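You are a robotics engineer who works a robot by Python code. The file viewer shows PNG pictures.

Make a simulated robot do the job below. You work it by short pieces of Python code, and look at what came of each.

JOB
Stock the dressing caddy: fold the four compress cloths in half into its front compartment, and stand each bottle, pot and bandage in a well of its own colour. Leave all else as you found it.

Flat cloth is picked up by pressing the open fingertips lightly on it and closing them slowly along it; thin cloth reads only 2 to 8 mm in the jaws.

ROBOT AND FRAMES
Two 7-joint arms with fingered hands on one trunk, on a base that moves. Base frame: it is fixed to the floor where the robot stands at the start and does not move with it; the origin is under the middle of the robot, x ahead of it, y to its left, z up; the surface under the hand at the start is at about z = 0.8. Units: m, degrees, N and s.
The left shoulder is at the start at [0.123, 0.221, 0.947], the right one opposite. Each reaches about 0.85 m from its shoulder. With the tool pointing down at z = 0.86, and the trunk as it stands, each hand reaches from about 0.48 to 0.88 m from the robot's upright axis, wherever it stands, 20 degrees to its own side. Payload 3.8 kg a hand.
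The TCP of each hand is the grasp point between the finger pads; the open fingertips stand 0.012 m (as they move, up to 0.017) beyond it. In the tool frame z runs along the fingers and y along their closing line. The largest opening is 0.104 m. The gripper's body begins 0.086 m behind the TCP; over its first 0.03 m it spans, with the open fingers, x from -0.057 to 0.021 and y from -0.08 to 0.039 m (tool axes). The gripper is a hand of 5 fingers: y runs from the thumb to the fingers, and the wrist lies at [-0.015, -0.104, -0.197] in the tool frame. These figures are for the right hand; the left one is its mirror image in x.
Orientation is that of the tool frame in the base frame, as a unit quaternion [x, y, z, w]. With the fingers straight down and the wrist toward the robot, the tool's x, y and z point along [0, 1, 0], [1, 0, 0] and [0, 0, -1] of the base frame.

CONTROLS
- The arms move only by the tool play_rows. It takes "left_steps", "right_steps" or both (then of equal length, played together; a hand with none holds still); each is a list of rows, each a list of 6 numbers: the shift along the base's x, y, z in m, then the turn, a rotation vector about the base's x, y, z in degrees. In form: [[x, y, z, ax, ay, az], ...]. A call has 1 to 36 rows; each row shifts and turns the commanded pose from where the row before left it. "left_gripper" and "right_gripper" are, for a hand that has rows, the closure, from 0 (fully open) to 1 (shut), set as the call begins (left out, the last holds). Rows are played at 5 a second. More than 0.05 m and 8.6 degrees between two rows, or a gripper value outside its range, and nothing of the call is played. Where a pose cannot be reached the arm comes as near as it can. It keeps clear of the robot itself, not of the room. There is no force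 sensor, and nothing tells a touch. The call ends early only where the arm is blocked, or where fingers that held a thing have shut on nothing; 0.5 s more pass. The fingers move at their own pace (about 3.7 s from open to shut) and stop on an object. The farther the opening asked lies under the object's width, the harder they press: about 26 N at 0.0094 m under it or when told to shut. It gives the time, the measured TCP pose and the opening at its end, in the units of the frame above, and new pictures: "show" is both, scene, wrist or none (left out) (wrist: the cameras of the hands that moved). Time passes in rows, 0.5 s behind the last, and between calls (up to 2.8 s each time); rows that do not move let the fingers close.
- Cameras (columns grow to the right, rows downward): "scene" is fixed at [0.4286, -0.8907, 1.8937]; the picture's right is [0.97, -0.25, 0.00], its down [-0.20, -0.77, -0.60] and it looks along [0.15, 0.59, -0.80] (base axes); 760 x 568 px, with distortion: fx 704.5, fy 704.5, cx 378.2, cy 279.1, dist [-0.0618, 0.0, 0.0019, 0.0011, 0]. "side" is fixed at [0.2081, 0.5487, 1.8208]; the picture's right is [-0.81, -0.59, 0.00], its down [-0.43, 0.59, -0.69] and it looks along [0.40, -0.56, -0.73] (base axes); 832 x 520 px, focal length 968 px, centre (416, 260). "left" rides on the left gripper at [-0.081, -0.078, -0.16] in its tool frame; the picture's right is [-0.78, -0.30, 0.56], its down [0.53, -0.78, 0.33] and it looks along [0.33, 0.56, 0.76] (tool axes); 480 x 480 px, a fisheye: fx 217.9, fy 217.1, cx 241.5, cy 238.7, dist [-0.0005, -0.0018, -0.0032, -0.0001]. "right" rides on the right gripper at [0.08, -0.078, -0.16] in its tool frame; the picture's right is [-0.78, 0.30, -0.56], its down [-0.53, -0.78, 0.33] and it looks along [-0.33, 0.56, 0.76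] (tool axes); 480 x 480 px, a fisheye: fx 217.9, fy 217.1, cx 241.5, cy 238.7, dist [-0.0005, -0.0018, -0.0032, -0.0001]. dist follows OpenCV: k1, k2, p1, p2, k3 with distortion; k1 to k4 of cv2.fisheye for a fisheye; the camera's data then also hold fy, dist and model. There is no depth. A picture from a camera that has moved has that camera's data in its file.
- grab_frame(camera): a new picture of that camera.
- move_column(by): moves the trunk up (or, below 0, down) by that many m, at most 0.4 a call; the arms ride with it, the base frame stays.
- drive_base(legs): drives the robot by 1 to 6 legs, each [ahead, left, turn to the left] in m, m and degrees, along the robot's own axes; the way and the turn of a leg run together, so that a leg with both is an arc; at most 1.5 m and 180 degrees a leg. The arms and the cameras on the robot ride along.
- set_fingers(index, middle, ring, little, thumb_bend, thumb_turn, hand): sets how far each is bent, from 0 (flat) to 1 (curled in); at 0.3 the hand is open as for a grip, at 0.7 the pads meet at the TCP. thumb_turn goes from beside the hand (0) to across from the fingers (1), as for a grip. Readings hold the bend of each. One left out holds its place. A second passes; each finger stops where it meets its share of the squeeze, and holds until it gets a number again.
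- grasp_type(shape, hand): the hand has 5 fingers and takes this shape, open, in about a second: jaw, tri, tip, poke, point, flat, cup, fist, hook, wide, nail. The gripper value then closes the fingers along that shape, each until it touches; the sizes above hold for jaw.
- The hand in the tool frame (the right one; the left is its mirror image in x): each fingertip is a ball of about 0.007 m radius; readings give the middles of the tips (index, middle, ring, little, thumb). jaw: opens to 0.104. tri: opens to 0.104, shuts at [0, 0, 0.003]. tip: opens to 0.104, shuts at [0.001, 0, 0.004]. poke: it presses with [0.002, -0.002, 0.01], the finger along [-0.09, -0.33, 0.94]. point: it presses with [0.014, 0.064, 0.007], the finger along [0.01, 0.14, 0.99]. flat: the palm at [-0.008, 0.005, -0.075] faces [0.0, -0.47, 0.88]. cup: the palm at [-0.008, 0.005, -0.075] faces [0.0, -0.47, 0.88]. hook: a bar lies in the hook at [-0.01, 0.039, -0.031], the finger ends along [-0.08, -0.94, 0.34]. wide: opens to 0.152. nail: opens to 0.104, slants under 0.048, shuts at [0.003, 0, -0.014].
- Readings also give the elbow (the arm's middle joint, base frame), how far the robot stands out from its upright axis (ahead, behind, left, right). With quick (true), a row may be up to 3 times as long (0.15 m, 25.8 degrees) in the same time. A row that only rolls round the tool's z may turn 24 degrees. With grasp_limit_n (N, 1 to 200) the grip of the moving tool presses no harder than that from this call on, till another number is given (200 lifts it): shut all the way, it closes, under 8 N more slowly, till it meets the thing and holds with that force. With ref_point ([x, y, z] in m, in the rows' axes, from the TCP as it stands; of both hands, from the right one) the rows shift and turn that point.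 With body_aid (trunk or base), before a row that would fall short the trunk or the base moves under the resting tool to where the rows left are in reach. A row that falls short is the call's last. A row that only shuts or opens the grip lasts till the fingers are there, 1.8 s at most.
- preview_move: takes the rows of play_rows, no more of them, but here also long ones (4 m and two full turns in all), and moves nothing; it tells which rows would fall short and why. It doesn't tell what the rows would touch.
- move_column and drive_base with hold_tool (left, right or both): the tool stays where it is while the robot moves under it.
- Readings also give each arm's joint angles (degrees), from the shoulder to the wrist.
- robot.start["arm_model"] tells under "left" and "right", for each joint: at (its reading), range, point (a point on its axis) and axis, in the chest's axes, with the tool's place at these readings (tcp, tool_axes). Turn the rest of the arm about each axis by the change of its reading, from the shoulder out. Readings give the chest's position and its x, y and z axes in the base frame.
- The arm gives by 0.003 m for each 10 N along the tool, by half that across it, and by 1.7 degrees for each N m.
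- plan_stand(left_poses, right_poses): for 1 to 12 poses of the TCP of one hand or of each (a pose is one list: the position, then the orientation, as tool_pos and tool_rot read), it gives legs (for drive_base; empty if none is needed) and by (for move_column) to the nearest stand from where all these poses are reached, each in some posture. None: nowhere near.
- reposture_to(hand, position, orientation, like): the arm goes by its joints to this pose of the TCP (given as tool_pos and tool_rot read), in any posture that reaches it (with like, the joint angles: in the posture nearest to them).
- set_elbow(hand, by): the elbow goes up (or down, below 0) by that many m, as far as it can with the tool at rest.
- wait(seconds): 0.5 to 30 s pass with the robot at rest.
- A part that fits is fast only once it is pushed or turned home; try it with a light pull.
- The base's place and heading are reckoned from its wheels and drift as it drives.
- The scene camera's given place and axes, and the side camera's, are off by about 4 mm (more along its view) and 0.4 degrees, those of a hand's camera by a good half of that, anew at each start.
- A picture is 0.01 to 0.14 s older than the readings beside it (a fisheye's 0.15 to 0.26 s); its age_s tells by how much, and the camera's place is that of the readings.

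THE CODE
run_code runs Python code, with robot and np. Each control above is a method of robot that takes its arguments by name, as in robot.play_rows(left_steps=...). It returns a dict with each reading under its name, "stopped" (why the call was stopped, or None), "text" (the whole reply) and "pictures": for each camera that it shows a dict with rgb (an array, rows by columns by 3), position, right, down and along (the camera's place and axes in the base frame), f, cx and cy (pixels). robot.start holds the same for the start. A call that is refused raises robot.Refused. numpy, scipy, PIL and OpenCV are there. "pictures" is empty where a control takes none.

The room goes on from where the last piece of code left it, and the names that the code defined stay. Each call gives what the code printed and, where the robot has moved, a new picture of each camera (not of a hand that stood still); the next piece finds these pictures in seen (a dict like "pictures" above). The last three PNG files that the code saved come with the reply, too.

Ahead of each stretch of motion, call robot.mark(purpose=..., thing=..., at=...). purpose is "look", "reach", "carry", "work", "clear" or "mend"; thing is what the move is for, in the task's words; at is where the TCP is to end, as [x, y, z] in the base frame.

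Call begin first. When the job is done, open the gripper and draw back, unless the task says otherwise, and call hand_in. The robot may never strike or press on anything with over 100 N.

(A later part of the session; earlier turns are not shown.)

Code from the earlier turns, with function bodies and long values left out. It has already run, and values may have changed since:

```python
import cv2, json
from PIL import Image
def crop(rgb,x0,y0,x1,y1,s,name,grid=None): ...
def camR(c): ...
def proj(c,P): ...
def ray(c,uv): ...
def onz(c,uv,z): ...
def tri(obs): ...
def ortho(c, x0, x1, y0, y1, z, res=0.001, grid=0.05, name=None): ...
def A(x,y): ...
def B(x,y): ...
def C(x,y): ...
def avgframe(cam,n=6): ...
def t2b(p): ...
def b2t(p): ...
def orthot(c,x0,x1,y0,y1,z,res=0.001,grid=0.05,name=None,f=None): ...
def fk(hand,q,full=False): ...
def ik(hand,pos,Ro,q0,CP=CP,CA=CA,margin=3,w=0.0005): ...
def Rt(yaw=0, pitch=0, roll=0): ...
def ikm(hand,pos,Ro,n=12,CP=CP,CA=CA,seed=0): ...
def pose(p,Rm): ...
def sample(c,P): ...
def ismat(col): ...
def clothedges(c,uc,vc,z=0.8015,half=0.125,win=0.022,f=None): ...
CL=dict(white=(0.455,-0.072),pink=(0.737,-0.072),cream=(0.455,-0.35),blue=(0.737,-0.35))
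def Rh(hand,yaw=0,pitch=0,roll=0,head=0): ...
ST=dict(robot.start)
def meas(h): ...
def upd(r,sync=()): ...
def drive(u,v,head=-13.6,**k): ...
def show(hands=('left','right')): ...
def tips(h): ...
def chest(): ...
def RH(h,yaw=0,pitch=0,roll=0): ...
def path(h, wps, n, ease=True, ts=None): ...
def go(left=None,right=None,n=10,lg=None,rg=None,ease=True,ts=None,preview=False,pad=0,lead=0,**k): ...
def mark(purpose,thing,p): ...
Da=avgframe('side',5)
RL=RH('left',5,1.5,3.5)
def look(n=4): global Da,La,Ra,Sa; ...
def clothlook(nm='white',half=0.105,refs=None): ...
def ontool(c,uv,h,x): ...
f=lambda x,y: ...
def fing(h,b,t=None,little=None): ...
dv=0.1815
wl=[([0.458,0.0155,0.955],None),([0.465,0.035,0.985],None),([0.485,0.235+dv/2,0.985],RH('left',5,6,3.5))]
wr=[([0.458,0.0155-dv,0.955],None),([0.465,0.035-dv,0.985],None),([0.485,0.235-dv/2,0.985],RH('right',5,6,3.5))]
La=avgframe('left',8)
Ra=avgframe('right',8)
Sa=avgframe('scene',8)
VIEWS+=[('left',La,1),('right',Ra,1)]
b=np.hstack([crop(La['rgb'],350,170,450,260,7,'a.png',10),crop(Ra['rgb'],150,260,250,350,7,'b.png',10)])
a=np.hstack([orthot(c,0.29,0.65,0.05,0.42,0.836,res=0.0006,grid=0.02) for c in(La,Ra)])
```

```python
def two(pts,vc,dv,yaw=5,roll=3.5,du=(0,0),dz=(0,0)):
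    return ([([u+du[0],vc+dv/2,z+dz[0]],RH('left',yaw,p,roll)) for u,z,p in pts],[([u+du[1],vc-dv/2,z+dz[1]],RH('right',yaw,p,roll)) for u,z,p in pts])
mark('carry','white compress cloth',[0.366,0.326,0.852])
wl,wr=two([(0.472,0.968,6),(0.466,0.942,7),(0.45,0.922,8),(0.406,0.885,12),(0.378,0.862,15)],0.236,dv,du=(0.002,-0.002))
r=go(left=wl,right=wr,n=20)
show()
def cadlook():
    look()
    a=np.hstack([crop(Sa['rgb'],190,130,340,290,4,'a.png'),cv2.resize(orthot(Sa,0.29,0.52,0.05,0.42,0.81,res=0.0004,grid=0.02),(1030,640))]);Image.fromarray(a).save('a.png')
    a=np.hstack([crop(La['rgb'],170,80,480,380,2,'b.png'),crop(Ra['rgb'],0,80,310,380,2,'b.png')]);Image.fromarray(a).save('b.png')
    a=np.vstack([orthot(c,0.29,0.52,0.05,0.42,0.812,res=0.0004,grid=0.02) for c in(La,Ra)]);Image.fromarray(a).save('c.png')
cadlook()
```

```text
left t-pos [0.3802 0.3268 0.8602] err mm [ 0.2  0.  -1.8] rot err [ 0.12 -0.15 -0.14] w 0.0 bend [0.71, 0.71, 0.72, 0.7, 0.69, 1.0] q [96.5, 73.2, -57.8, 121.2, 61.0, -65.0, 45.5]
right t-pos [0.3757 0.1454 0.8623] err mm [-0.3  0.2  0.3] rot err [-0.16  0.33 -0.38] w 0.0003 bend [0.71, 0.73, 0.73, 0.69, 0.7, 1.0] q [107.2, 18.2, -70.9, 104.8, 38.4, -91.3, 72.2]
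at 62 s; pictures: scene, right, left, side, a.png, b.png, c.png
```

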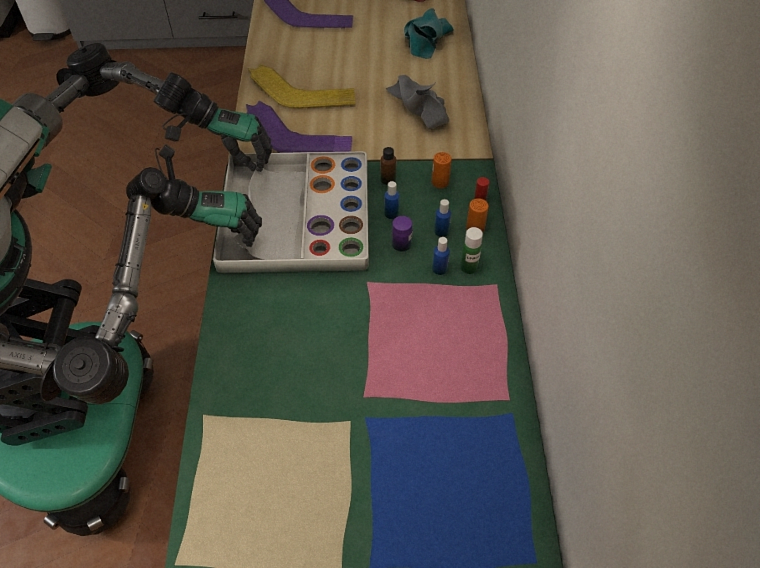

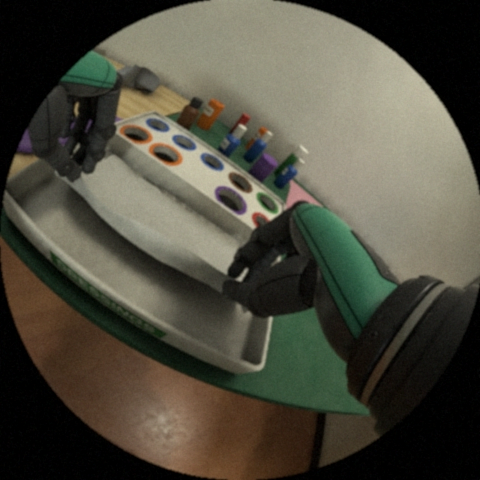

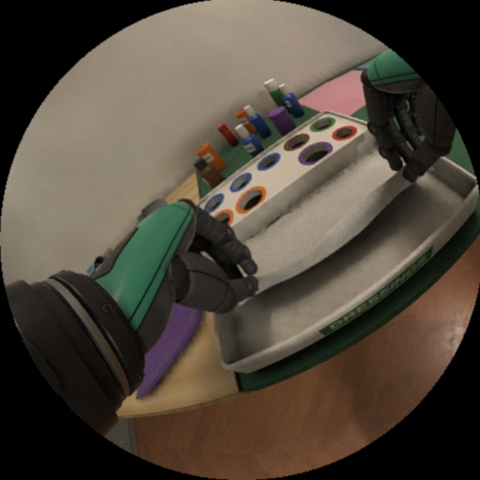

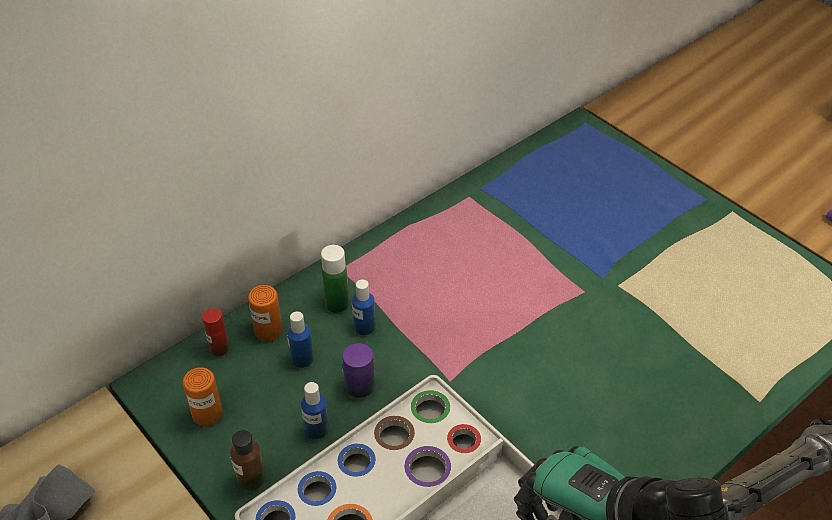

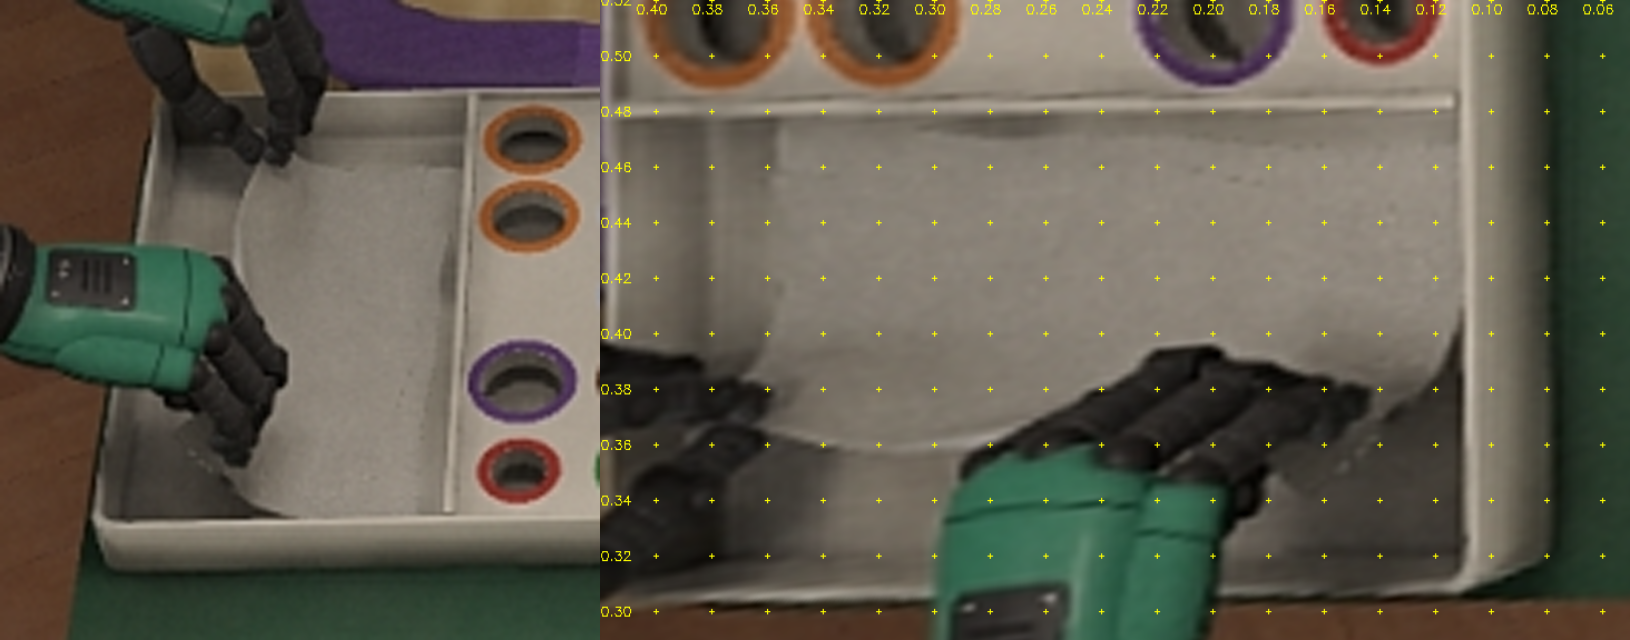

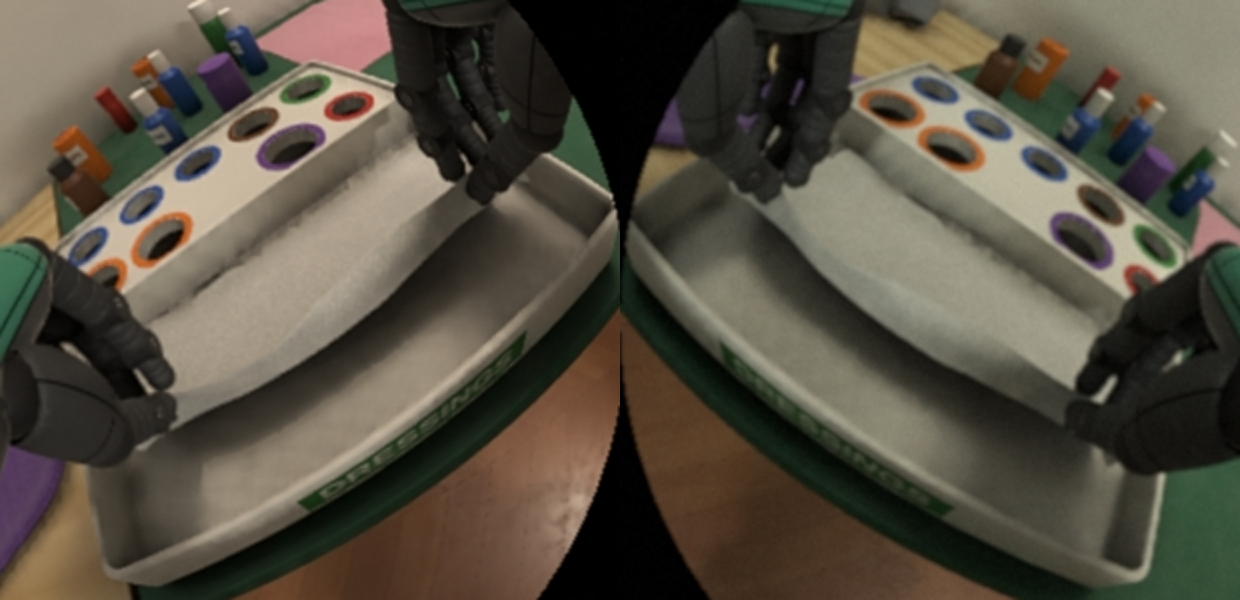

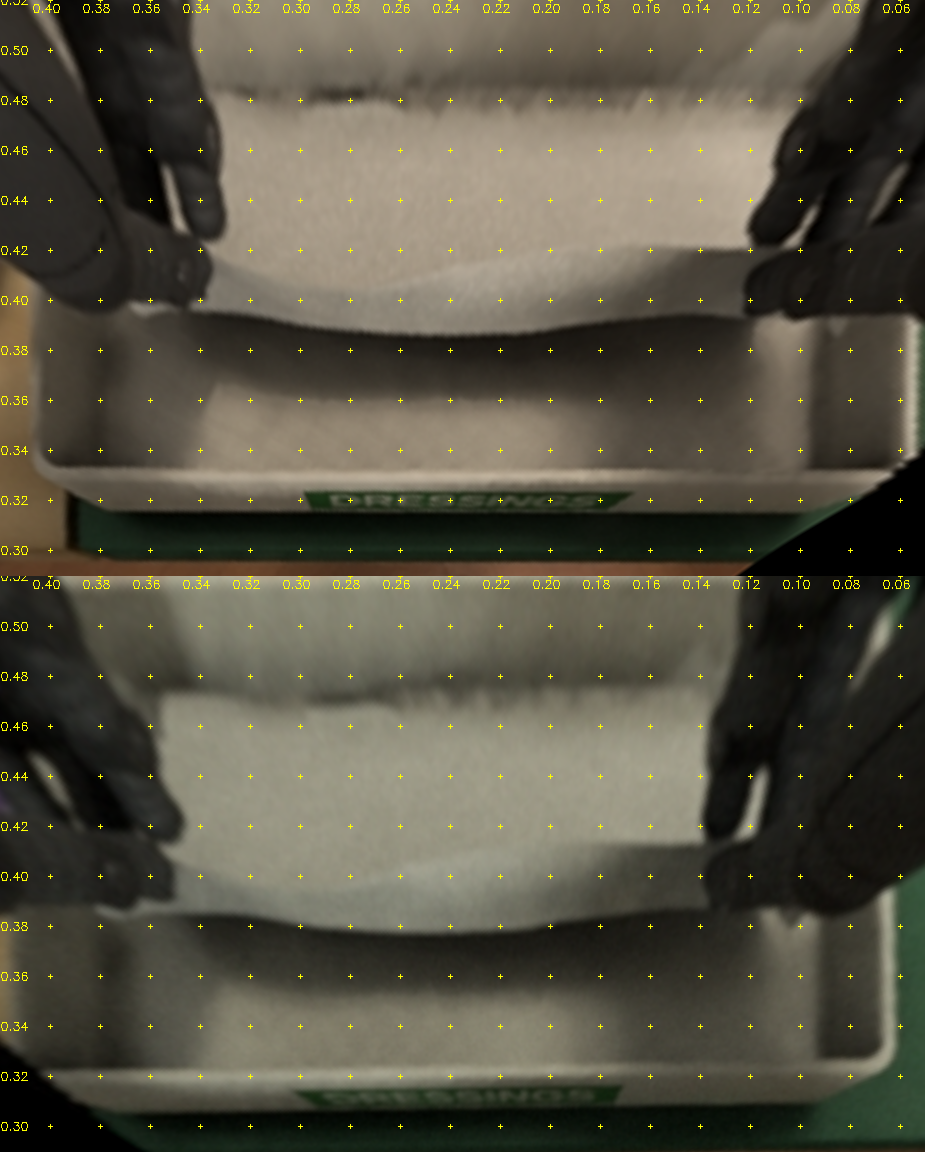

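```python
wl,wr=two([(0.364,0.848,15)],0.236,dv,du=(0.002,-0.002),dz=(0.001,0))
r=go(left=wl,right=wr,n=4)
mark('clear','white compress cloth',[0.36,0.326,0.90])
r=go(left=wl,right=wr,n=1,lg=0.8,rg=0.8)
show()
for h in('left','right'): print(ST[h+'_fingertips'])
cadlook()
```

```text
left t-pos [0.3667 0.3263 0.847 ] err mm [ 0.7 -0.5 -2. ] rot err [ 0.27  0.03 -0.13] w 0.0188 bend [0.62, 0.62, 0.62, 0.62, 0.63, 1.0] q [94.4, 76.1, -58.0, 124.7, 59.8, -63.3, 47.6]
right t-pos [0.3621 0.145  0.8483] err mm [ 0.1 -0.2  0.3] rot err [-0.1  -0.16 -0.23] w 0.0194 bend [0.62, 0.61, 0.62, 0.62, 0.63, 1.0] q [105.6, 19.2, -72.0, 108.4, 36.5, -92.3, 74.4]
[[-0.0067, 0.0184, 0.0035], [0.0113, 0.0181, 0.004], [0.0277, 0.018, 0.0003], [0.0427, 0.0197, -0.0115], [-0.0001, -0.0192, 0.0044]]
[[0.0061, 0.0182, 0.0041], [-0.0103, 0.0177, 0.0041], [-0.0268, 0.0189, 0.0003], [-0.0422, 0.0196, -0.012], [0.0003, -0.0188, 0.0028]]
at 64 s; pictures: scene, right, left, side, a.png, b.png, c.png
```

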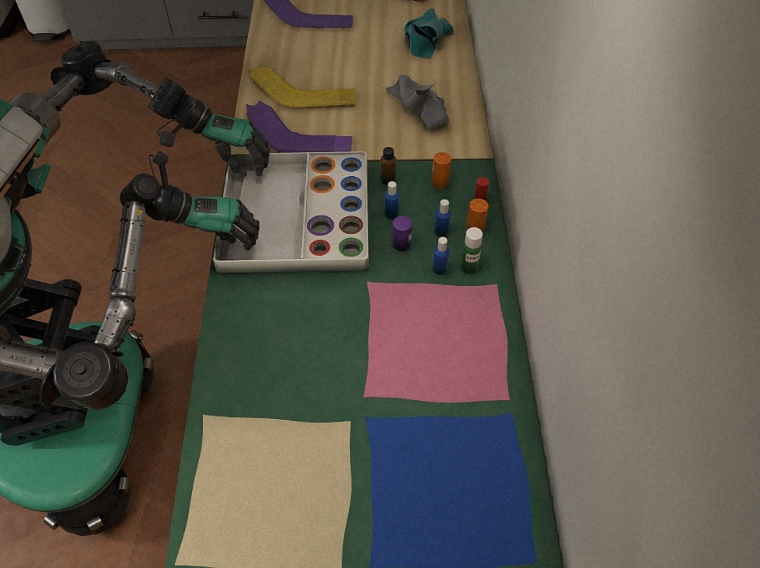

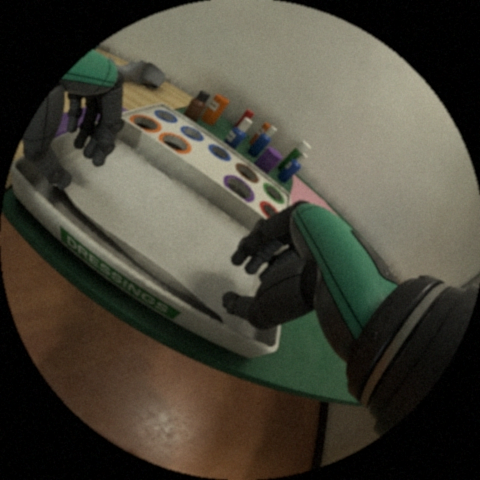

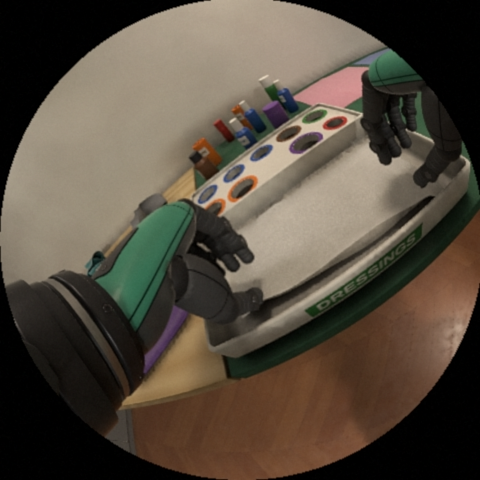

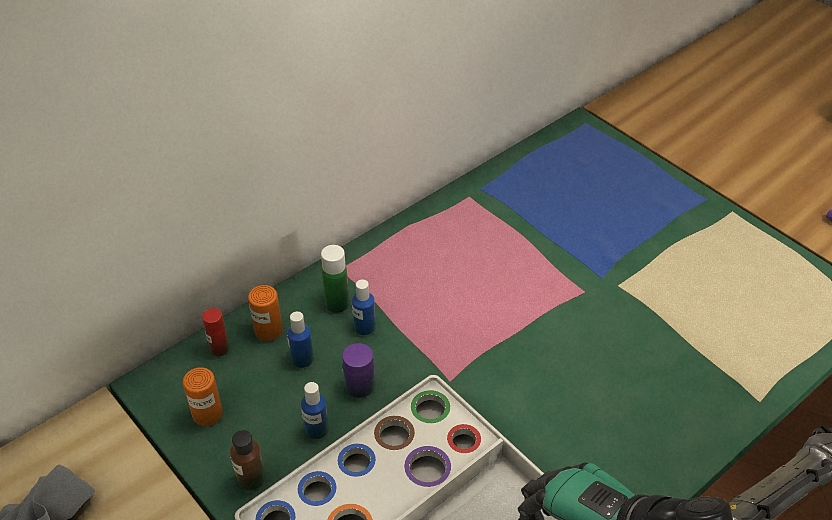

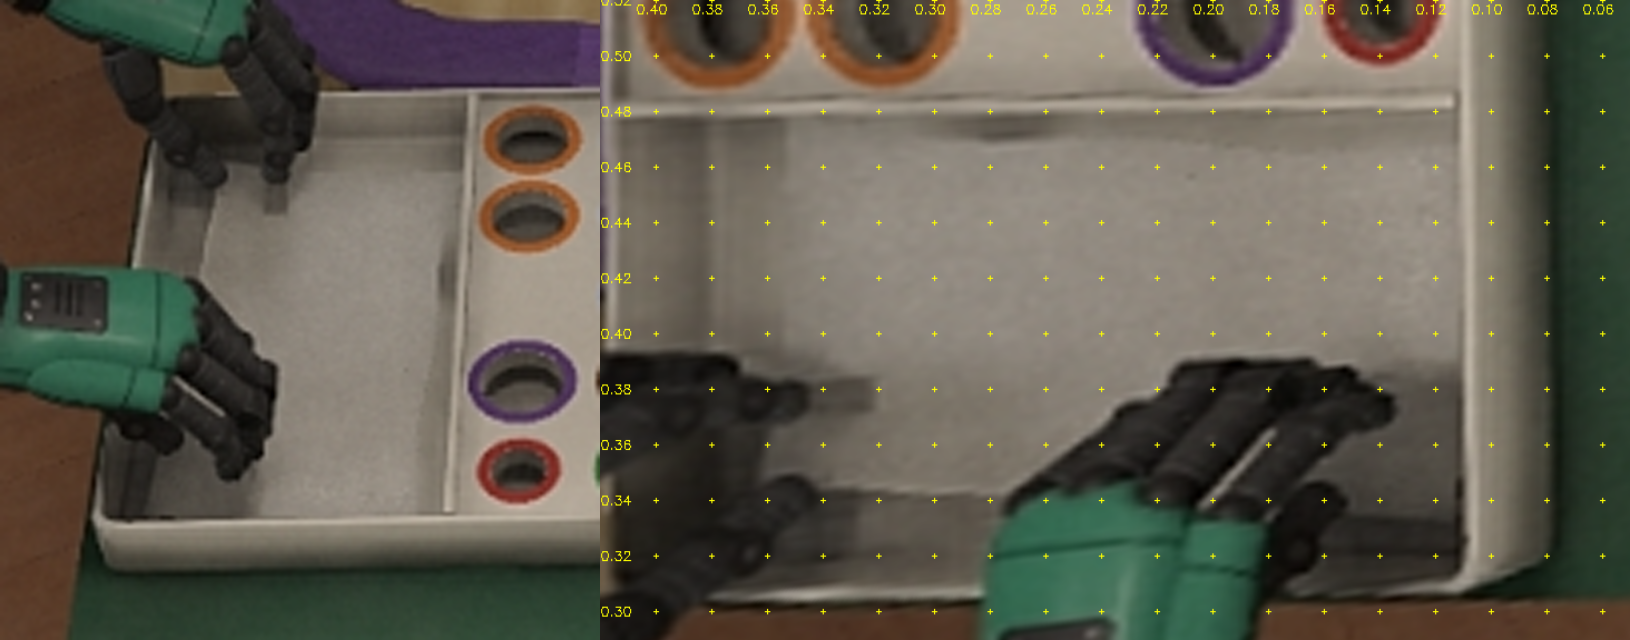

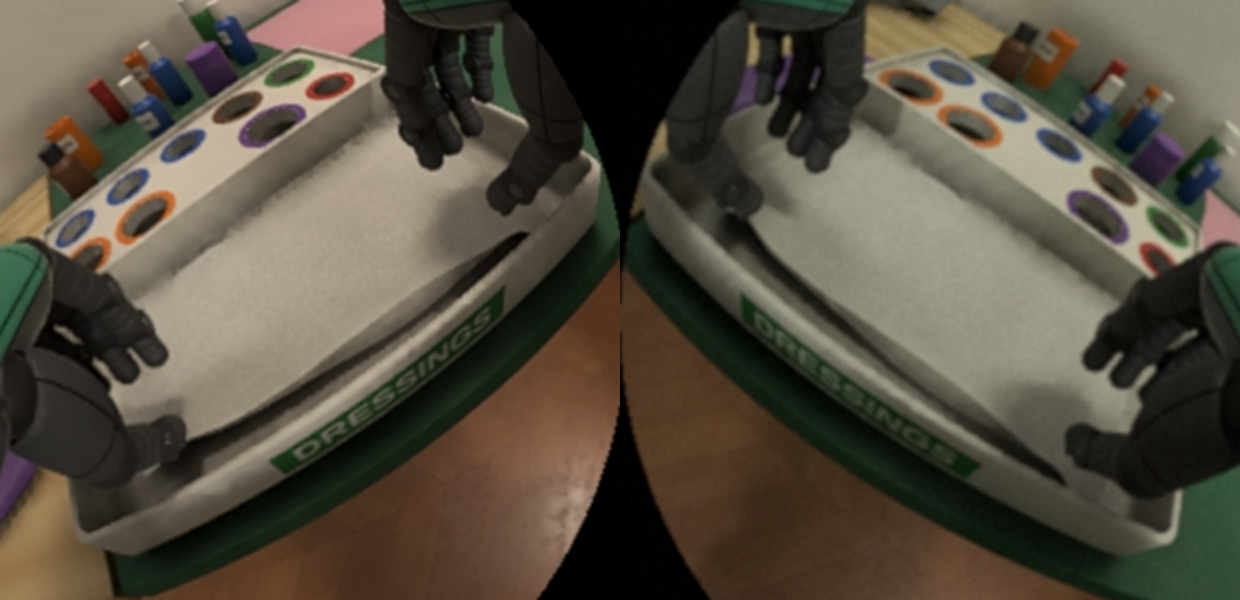

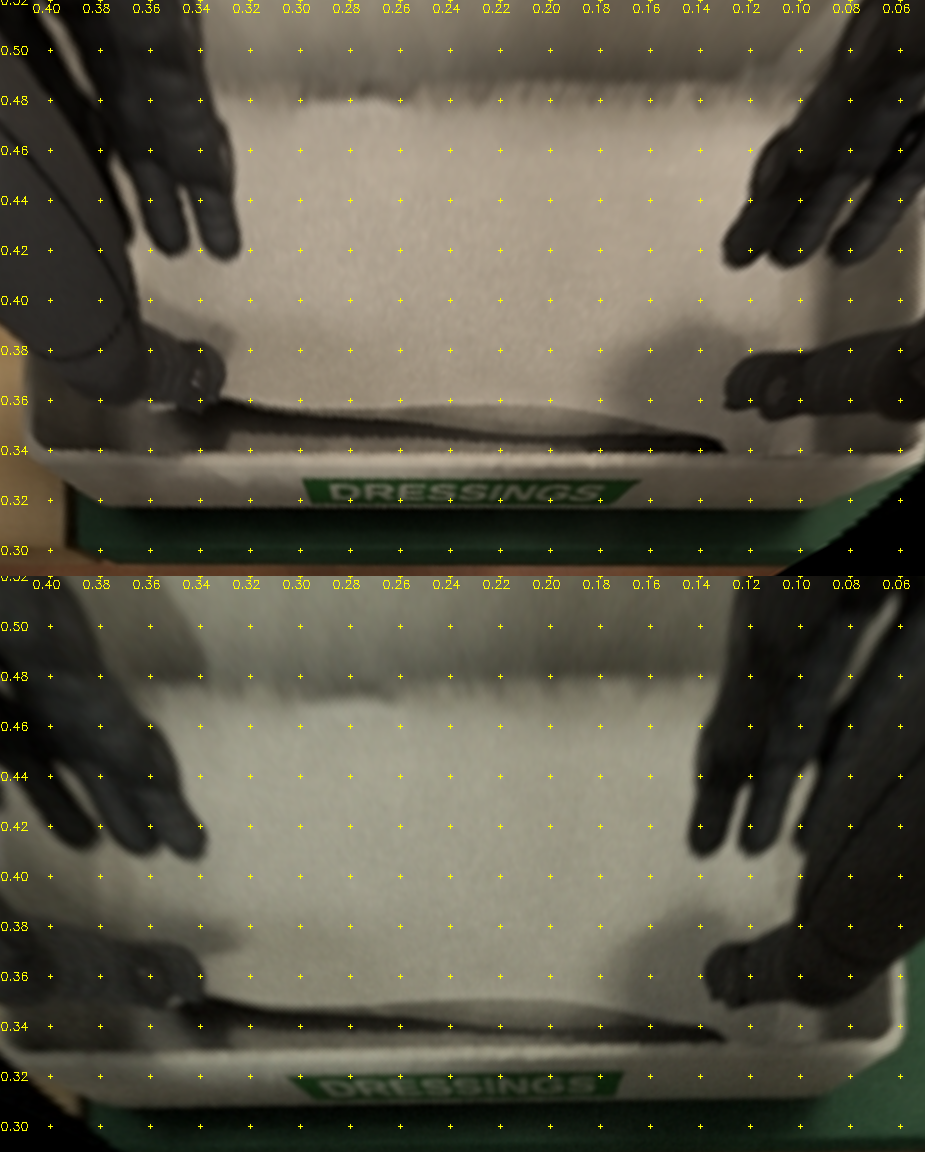

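```python
wl,wr=two([(0.366,0.875,13)],0.236,dv)
r=go(left=wl+[([0.44,0.29,0.925],RH('left',5,2,3))],right=wr+[([0.44,0.29-0.185,0.925],RH('right',5,2,3))],n=9,ts=[0.35,1],lg=0.6,rg=0.6)
show(); cadlook()
c=avgframe('left',12); im=orthot(c,0.29,0.52,0.05,0.42,0.812,res=0.0004,grid=0.02).astype(float)
Image.fromarray(np.clip((im-110)*2.5,0,255).astype(np.uint8)).save('b.png')
```

```text
left t-pos [0.4409 0.2894 0.9237] err mm [ 0.9 -0.6 -1.3] rot err [-0.02 -0.23 -0.49] w 0.0394 bend [0.54, 0.54, 0.54, 0.54, 0.55, 1.0] q [111.9, 47.3, -59.6, 91.5, 68.4, -85.5, 34.5]
right t-pos [0.4399 0.105  0.9251] err mm [-0.1 -0.   0.1] rot err [-0.2   0.17 -0.05] w 0.0394 bend [0.54, 0.53, 0.54, 0.54, 0.55, 1.0] q [115.0, 13.2, -62.5, 77.9, 54.2, -92.4, 51.3]
at 66 s; pictures: scene, right, left, side, a.png, c.png, b.png
```

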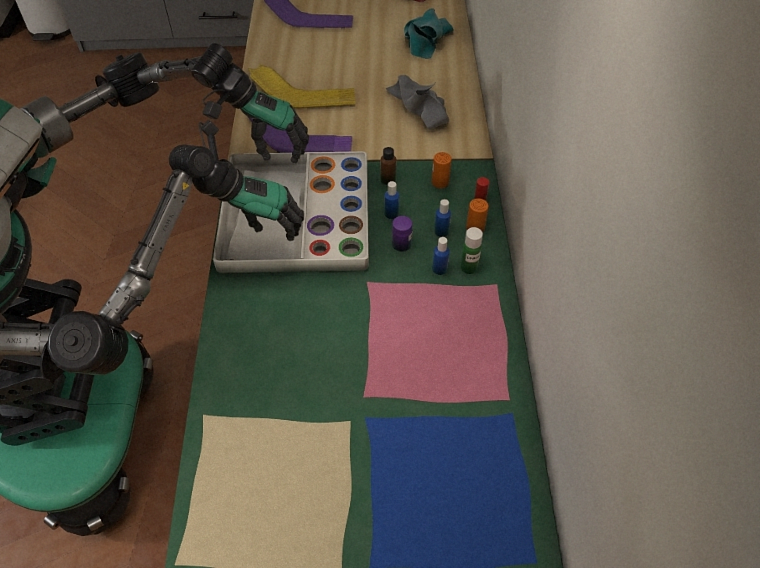

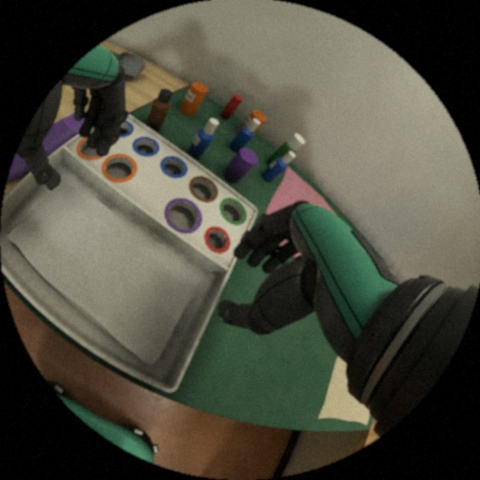

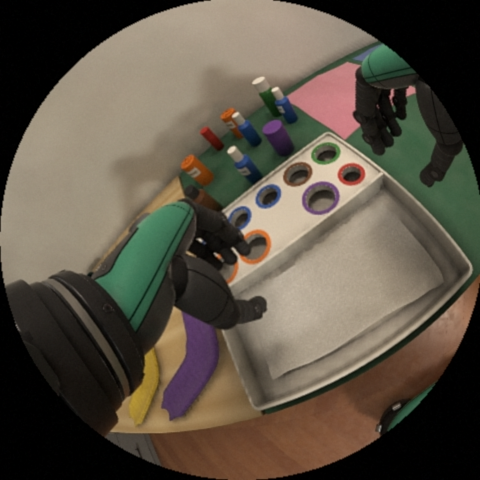

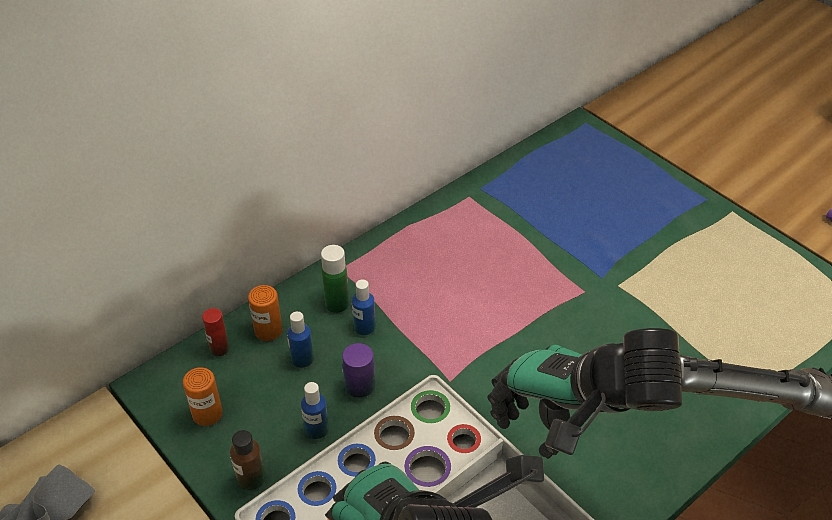

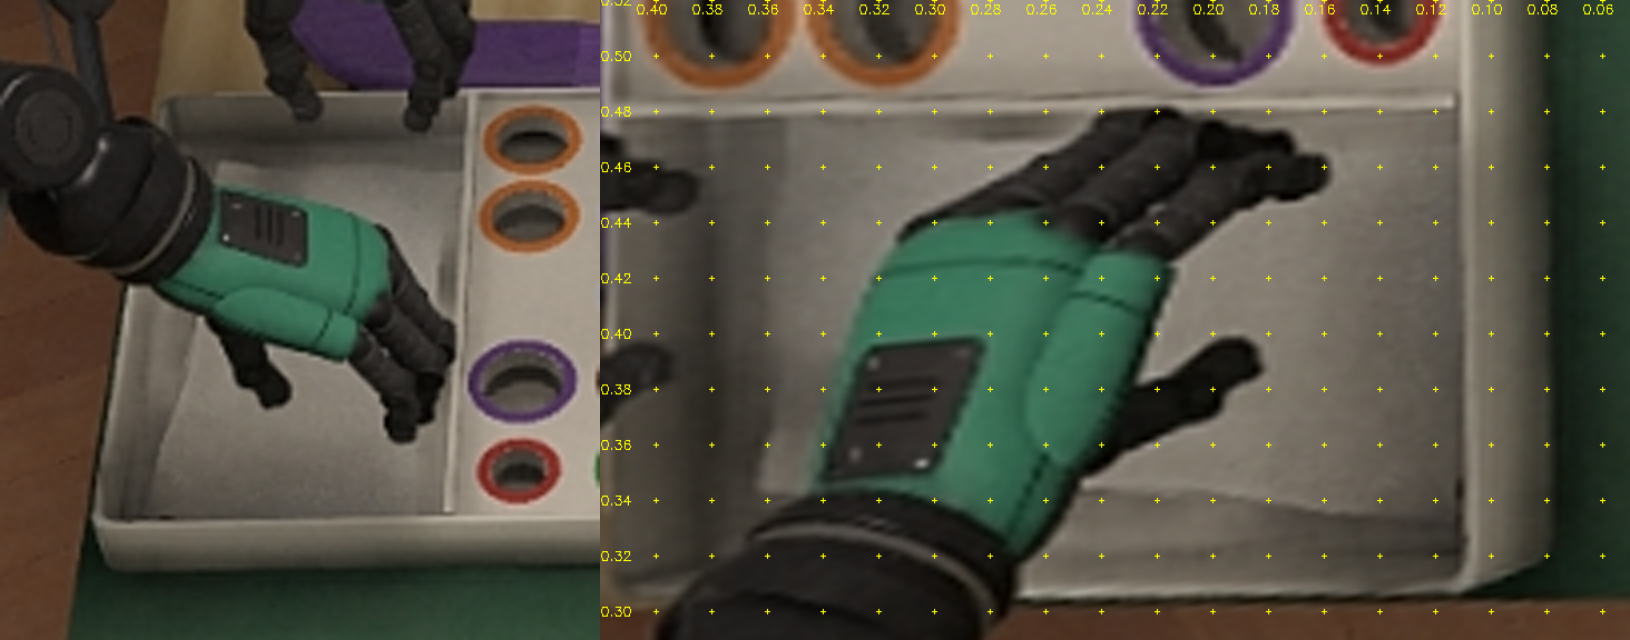

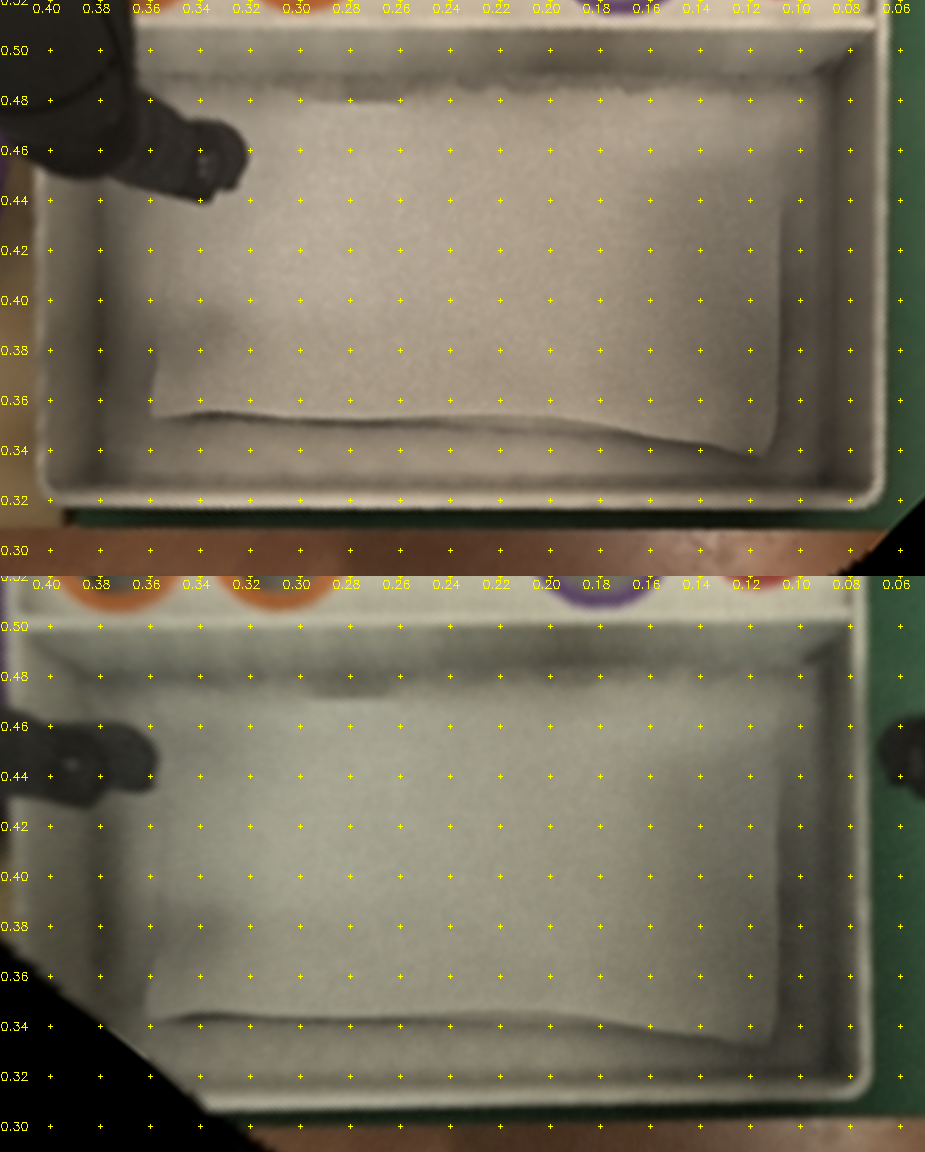

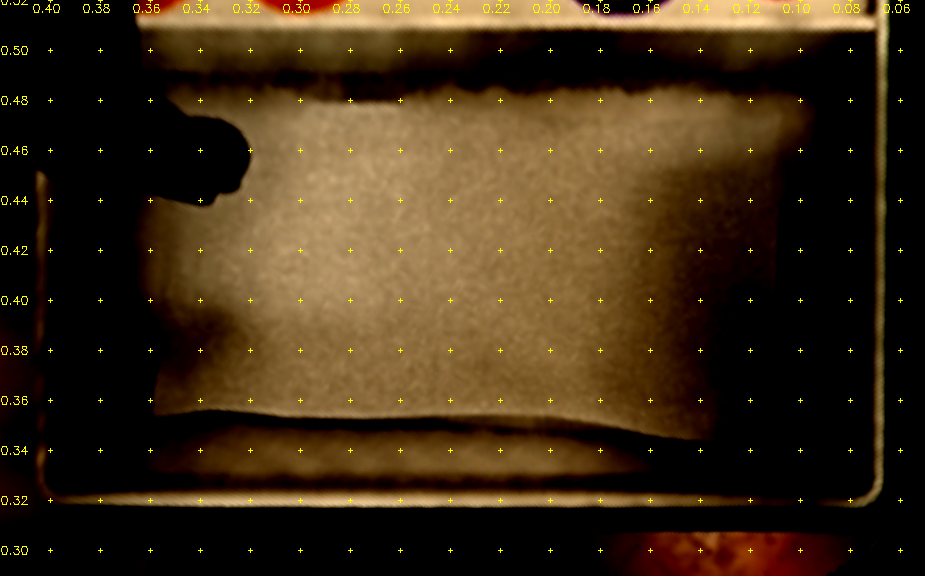

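```python
VIEWS+=[('left',c,1),('right',Ra,1)]
mark('reach','cream compress cloth',[0.472,-0.26,0.815])
r=drive(-0.22,-0.198); print(ST['robot x, y, heading'])
show()
wl=[([0.465,-0.21,0.885],RH('left',5,0.5,2.5)),([0.472,-0.259,0.845],RH('left',5,0.3,2.5))]
wr=[([0.458,-0.396,0.885],RH('right',5,0.5,2.5)),([0.464,-0.445,0.845],RH('right',5,0.3,2.5))]
r=go(left=wl,right=wr,n=12,lg=0.55,rg=0.55); show()
def locate(nm,z=0.8055,off=(0,0)):
    look(); u,v=CL[nm]; u+=off[0]; v+=off[1]
    for h,c in(('left',La),('right',Ra),('scene',Sa)):
        e=clothedges(c,u,v,z=z if h!='scene' else 0.8015)
        print(h,'mid',((e['far']+e['near'])/2)[::2].round(4),'len %.4f'%np.nanmean(e['far']-e['near']),'far %.4f near %.4f'%(np.nanmean(e['far']),np.nanmean(e['near'])),'L %.4f R %.4f'%(np.nanmean(e['left']),np.nanmean(e['right'])))
    Image.fromarray(np.hstack([orthot(c,u-0.16,u+0.16,v-0.17,v+0.17,z,res=0.0005) for c in(La,Ra)])).save('a.png')
locate('cream')
```

```text
[-0.2621, -0.1493, -13.4]
left t-pos [0.4547 0.0083 0.9235] err mm [0. 0. 0.] rot err [0. 0. 0.] w 0.0394 bend [0.54, 0.54, 0.54, 0.54, 0.55, 1.0] q [111.8, 47.5, -59.6, 91.7, 68.3, -85.4, 34.6]
right t-pos [ 0.4548 -0.1762  0.9251] err mm [0. 0. 0.] rot err [0. 0. 0.] w 0.0394 bend [0.54, 0.53, 0.54, 0.54, 0.55, 1.0] q [115.0, 13.2, -62.5, 78.1, 54.1, -92.3, 51.5]
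left t-pos [ 0.4718 -0.2603  0.8451] err mm [-0.2 -1.3  0.1] rot err [ 0.01 -0.03 -0.04] w 0.0452 bend [0.52, 0.52, 0.52, 0.52, 0.52, 1.0] q [112.3, 8.6, -72.0, 71.9, 53.6, -83.3, 55.0]
right t-pos [ 0.4639 -0.4462  0.8453] err mm [-0.1 -1.2  0.3] rot err [ 0.24 -0.21  0.15] w 0.0461 bend [0.52, 0.52, 0.52, 0.52, 0.53, 1.0] q [97.6, 51.5, -53.2, 93.2, 63.7, -80.6, 30.3]
left mid [   nan    nan    nan 0.4559 0.4579 0.4589 0.4595 0.4597 0.4602 0.4605
    nan    nan] len 0.2475 far 0.5801 near 0.3358 L -0.2334 R -0.4831
right mid [   nan 0.447  0.4497 0.4526 0.454  0.4551 0.4554 0.4556 0.4556    nan
    nan    nan] len 0.2507 far 0.5786 near 0.3272 L -0.2348 R -0.4798
scene mid [0.4485    nan    nan    nan    nan    nan    nan    nan 0.4602    nan
 0.46      nan] len 0.2482 far 0.5824 near 0.3336 L -0.2310 R nan
at 71 s; pictures: scene, right, left, side, a.png
```

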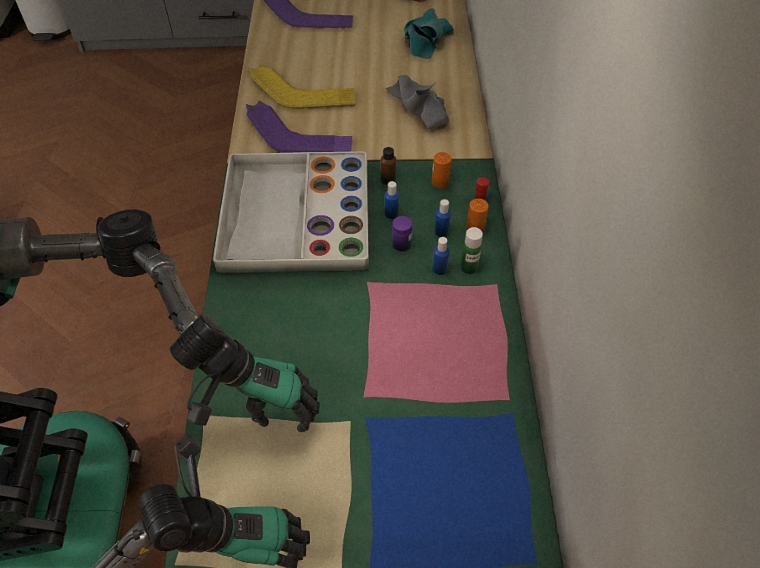

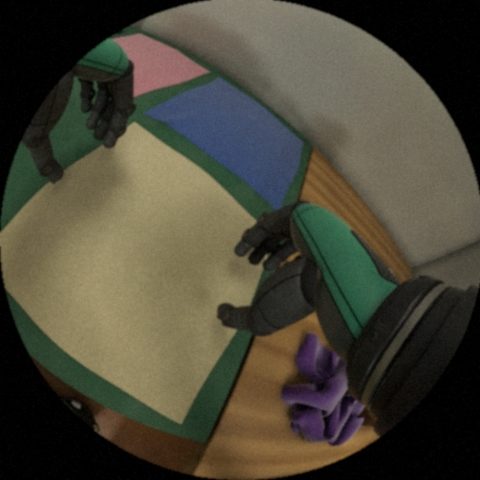

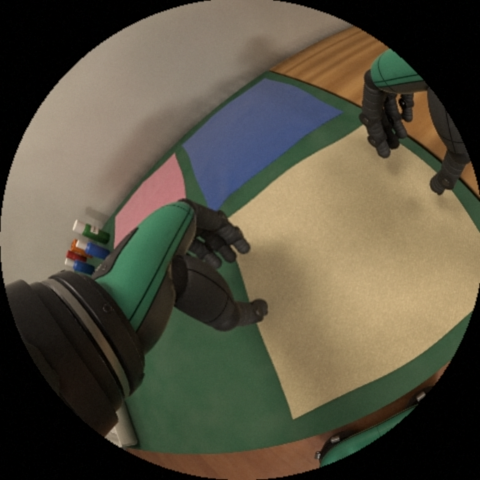

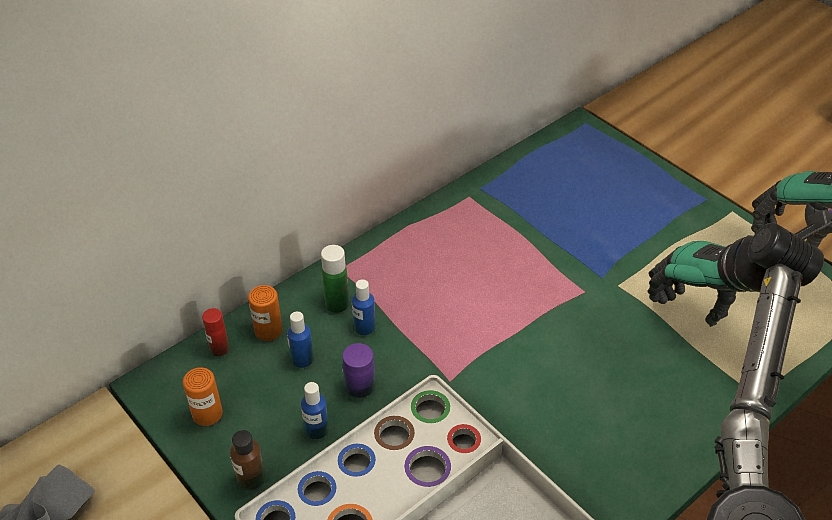

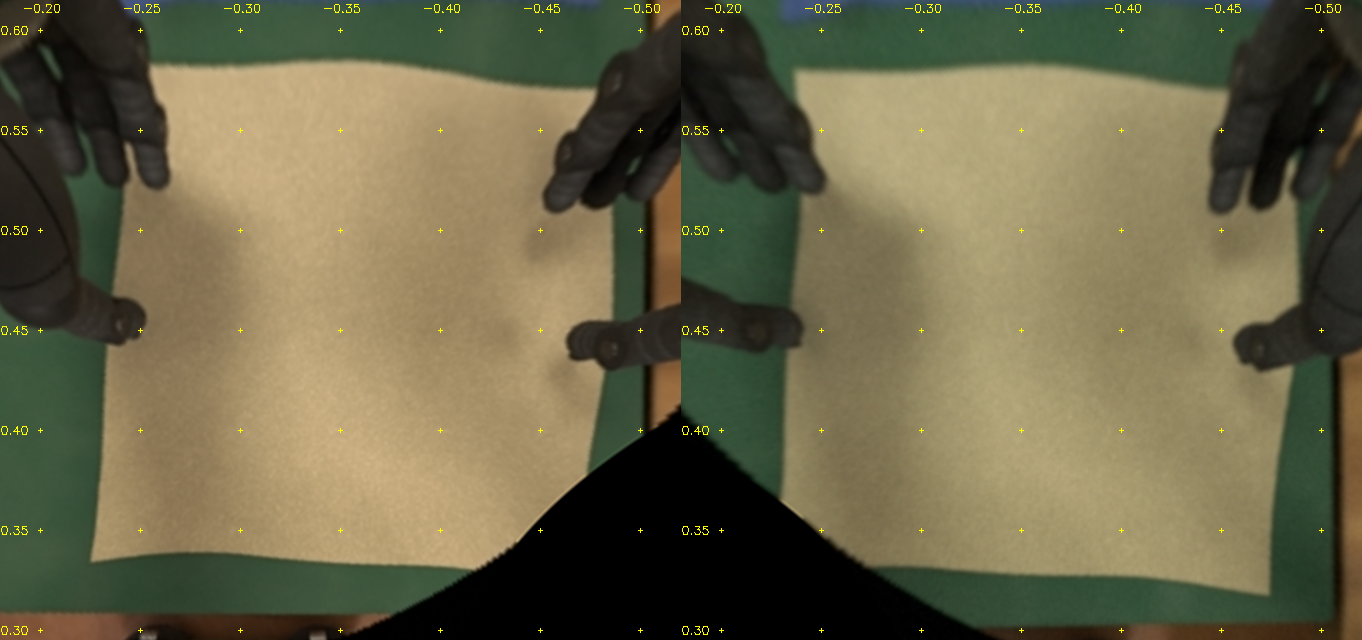

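```python
RL=RH('left',5,0.3,2.5);RR=RH('right',5,0.3,2.5)
pl=np.array([0.473,-0.271,0.8137]);pr=np.array([0.4595,-0.455,0.8158])
r=go(left=[(pl+[0,0,0.008],RL),(pl,RL)],right=[(pr+[0,0,0.008],RR),(pr,RR)],n=7,ts=[0.6,1]); show()
```

```text
left t-pos [ 0.4732 -0.2723  0.8155] err mm [ 0.2 -1.3  1.8] rot err [ 0.02 -0.19  0.13] w 0.0467 bend [0.52, 0.53, 0.52, 0.52, 0.52, 1.0] q [109.6, 7.1, -73.4, 71.0, 51.0, -81.0, 56.5]
right t-pos [ 0.4596 -0.4563  0.8173] err mm [ 0.1 -1.3  1.5] rot err [ 0.17 -0.3  -0.01] w 0.0464 bend [0.52, 0.52, 0.52, 0.52, 0.53, 1.0] q [93.5, 54.3, -53.2, 95.3, 63.1, -77.0, 30.3]
at 73 s; pictures: scene, right, left, side
```

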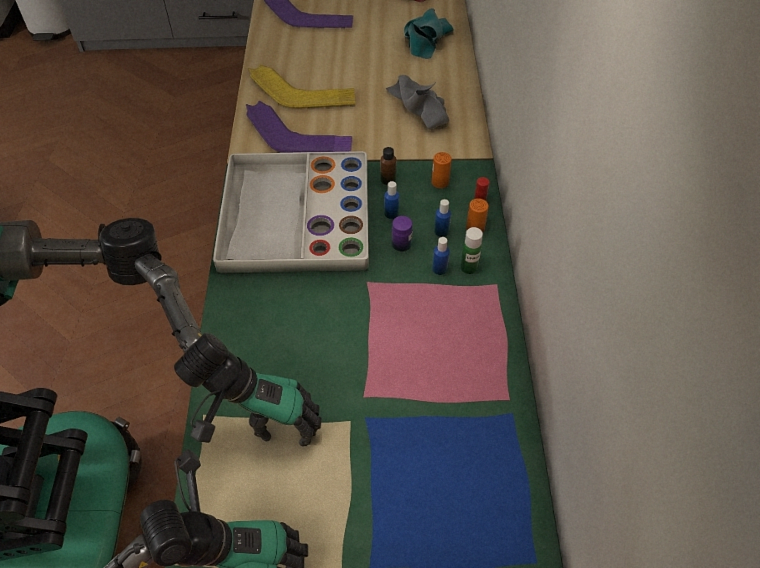

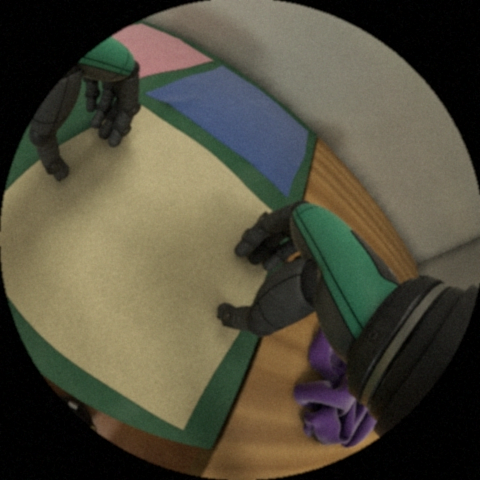

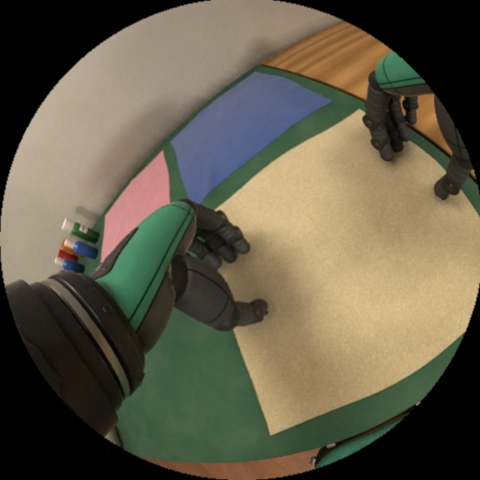

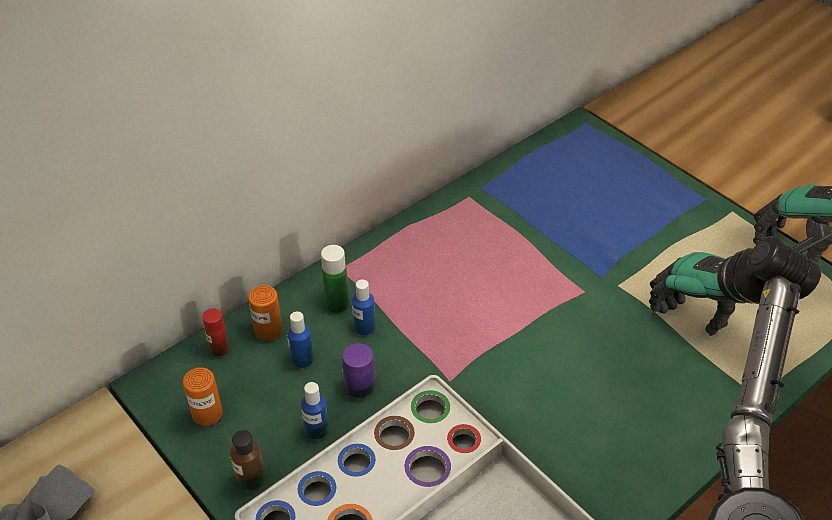

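```python
look(); La0,Ra0=La,Ra
mark('work','fold cream compress cloth',pl+[-0.011,0,0])
pl=pl+[-0.011,0,-0.0003];pr=pr+[-0.011,0,-0.0005]
r=go(left=[(pl,RL)],right=[(pr,RR)],n=4,ease=False,lg=0.82,rg=0.82); show(); print(ST['clock'])
def pinchlook(nm):
    look(); u,v=CL[nm]
    a=np.hstack([crop(La['rgb'],190,200,330,340,4,'a.png'),crop(Ra['rgb'],150,200,290,340,4,'a.png')])
    b=np.hstack([crop(Ra['rgb'],0,90,140,230,4,'a.png'),crop(La['rgb'],340,90,480,230,4,'a.png')]);Image.fromarray(np.vstack([a,b])).save('a.png')
    for c,ref in((La,La0),(Ra,Ra0)):
        e=clothedges(c,u,v,half=0.108,win=0.035,z=0.8055);e0=clothedges(ref,u,v,z=0.8055)
        print('far',((e['far']-e0['far'])*1000)[::2].round(0),'near',((e['near']-e0['near'])*1000)[::2].round(0))
pinchlook('cream')
```

```text
left t-pos [ 0.4622 -0.2723  0.8142] err mm [ 0.2 -1.3  0.8] rot err [ 0.11 -0.26  0.06] w 0.0229 bend [0.7, 0.6, 0.64, 0.63, 0.65, 1.0] q [109.1, 8.4, -73.4, 74.7, 50.7, -82.2, 58.3]
right t-pos [ 0.4494 -0.4561  0.8168] err mm [ 0.9 -1.1  1.5] rot err [ 0.27 -0.37  0.15] w 0.0188 bend [0.68, 0.61, 0.65, 0.65, 0.65, 1.0] q [92.6, 56.1, -52.6, 98.3, 63.4, -77.2, 31.5]
74.6
far [-18. -18. -19. -19. -19. -19. -19. -20. -20. -20.  nan  nan] near [nan nan nan nan  2.  3.  4.  5.  5.  7.  9. 10.]
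far [ nan -20. -20. -20. -20. -20. -20. -20. -20. -20. -21.  nan] near [-1. -0.  1.  2.  3.  4.  5.  6. nan nan nan nan]
at 76 s; pictures: scene, right, left, side, a.png
```

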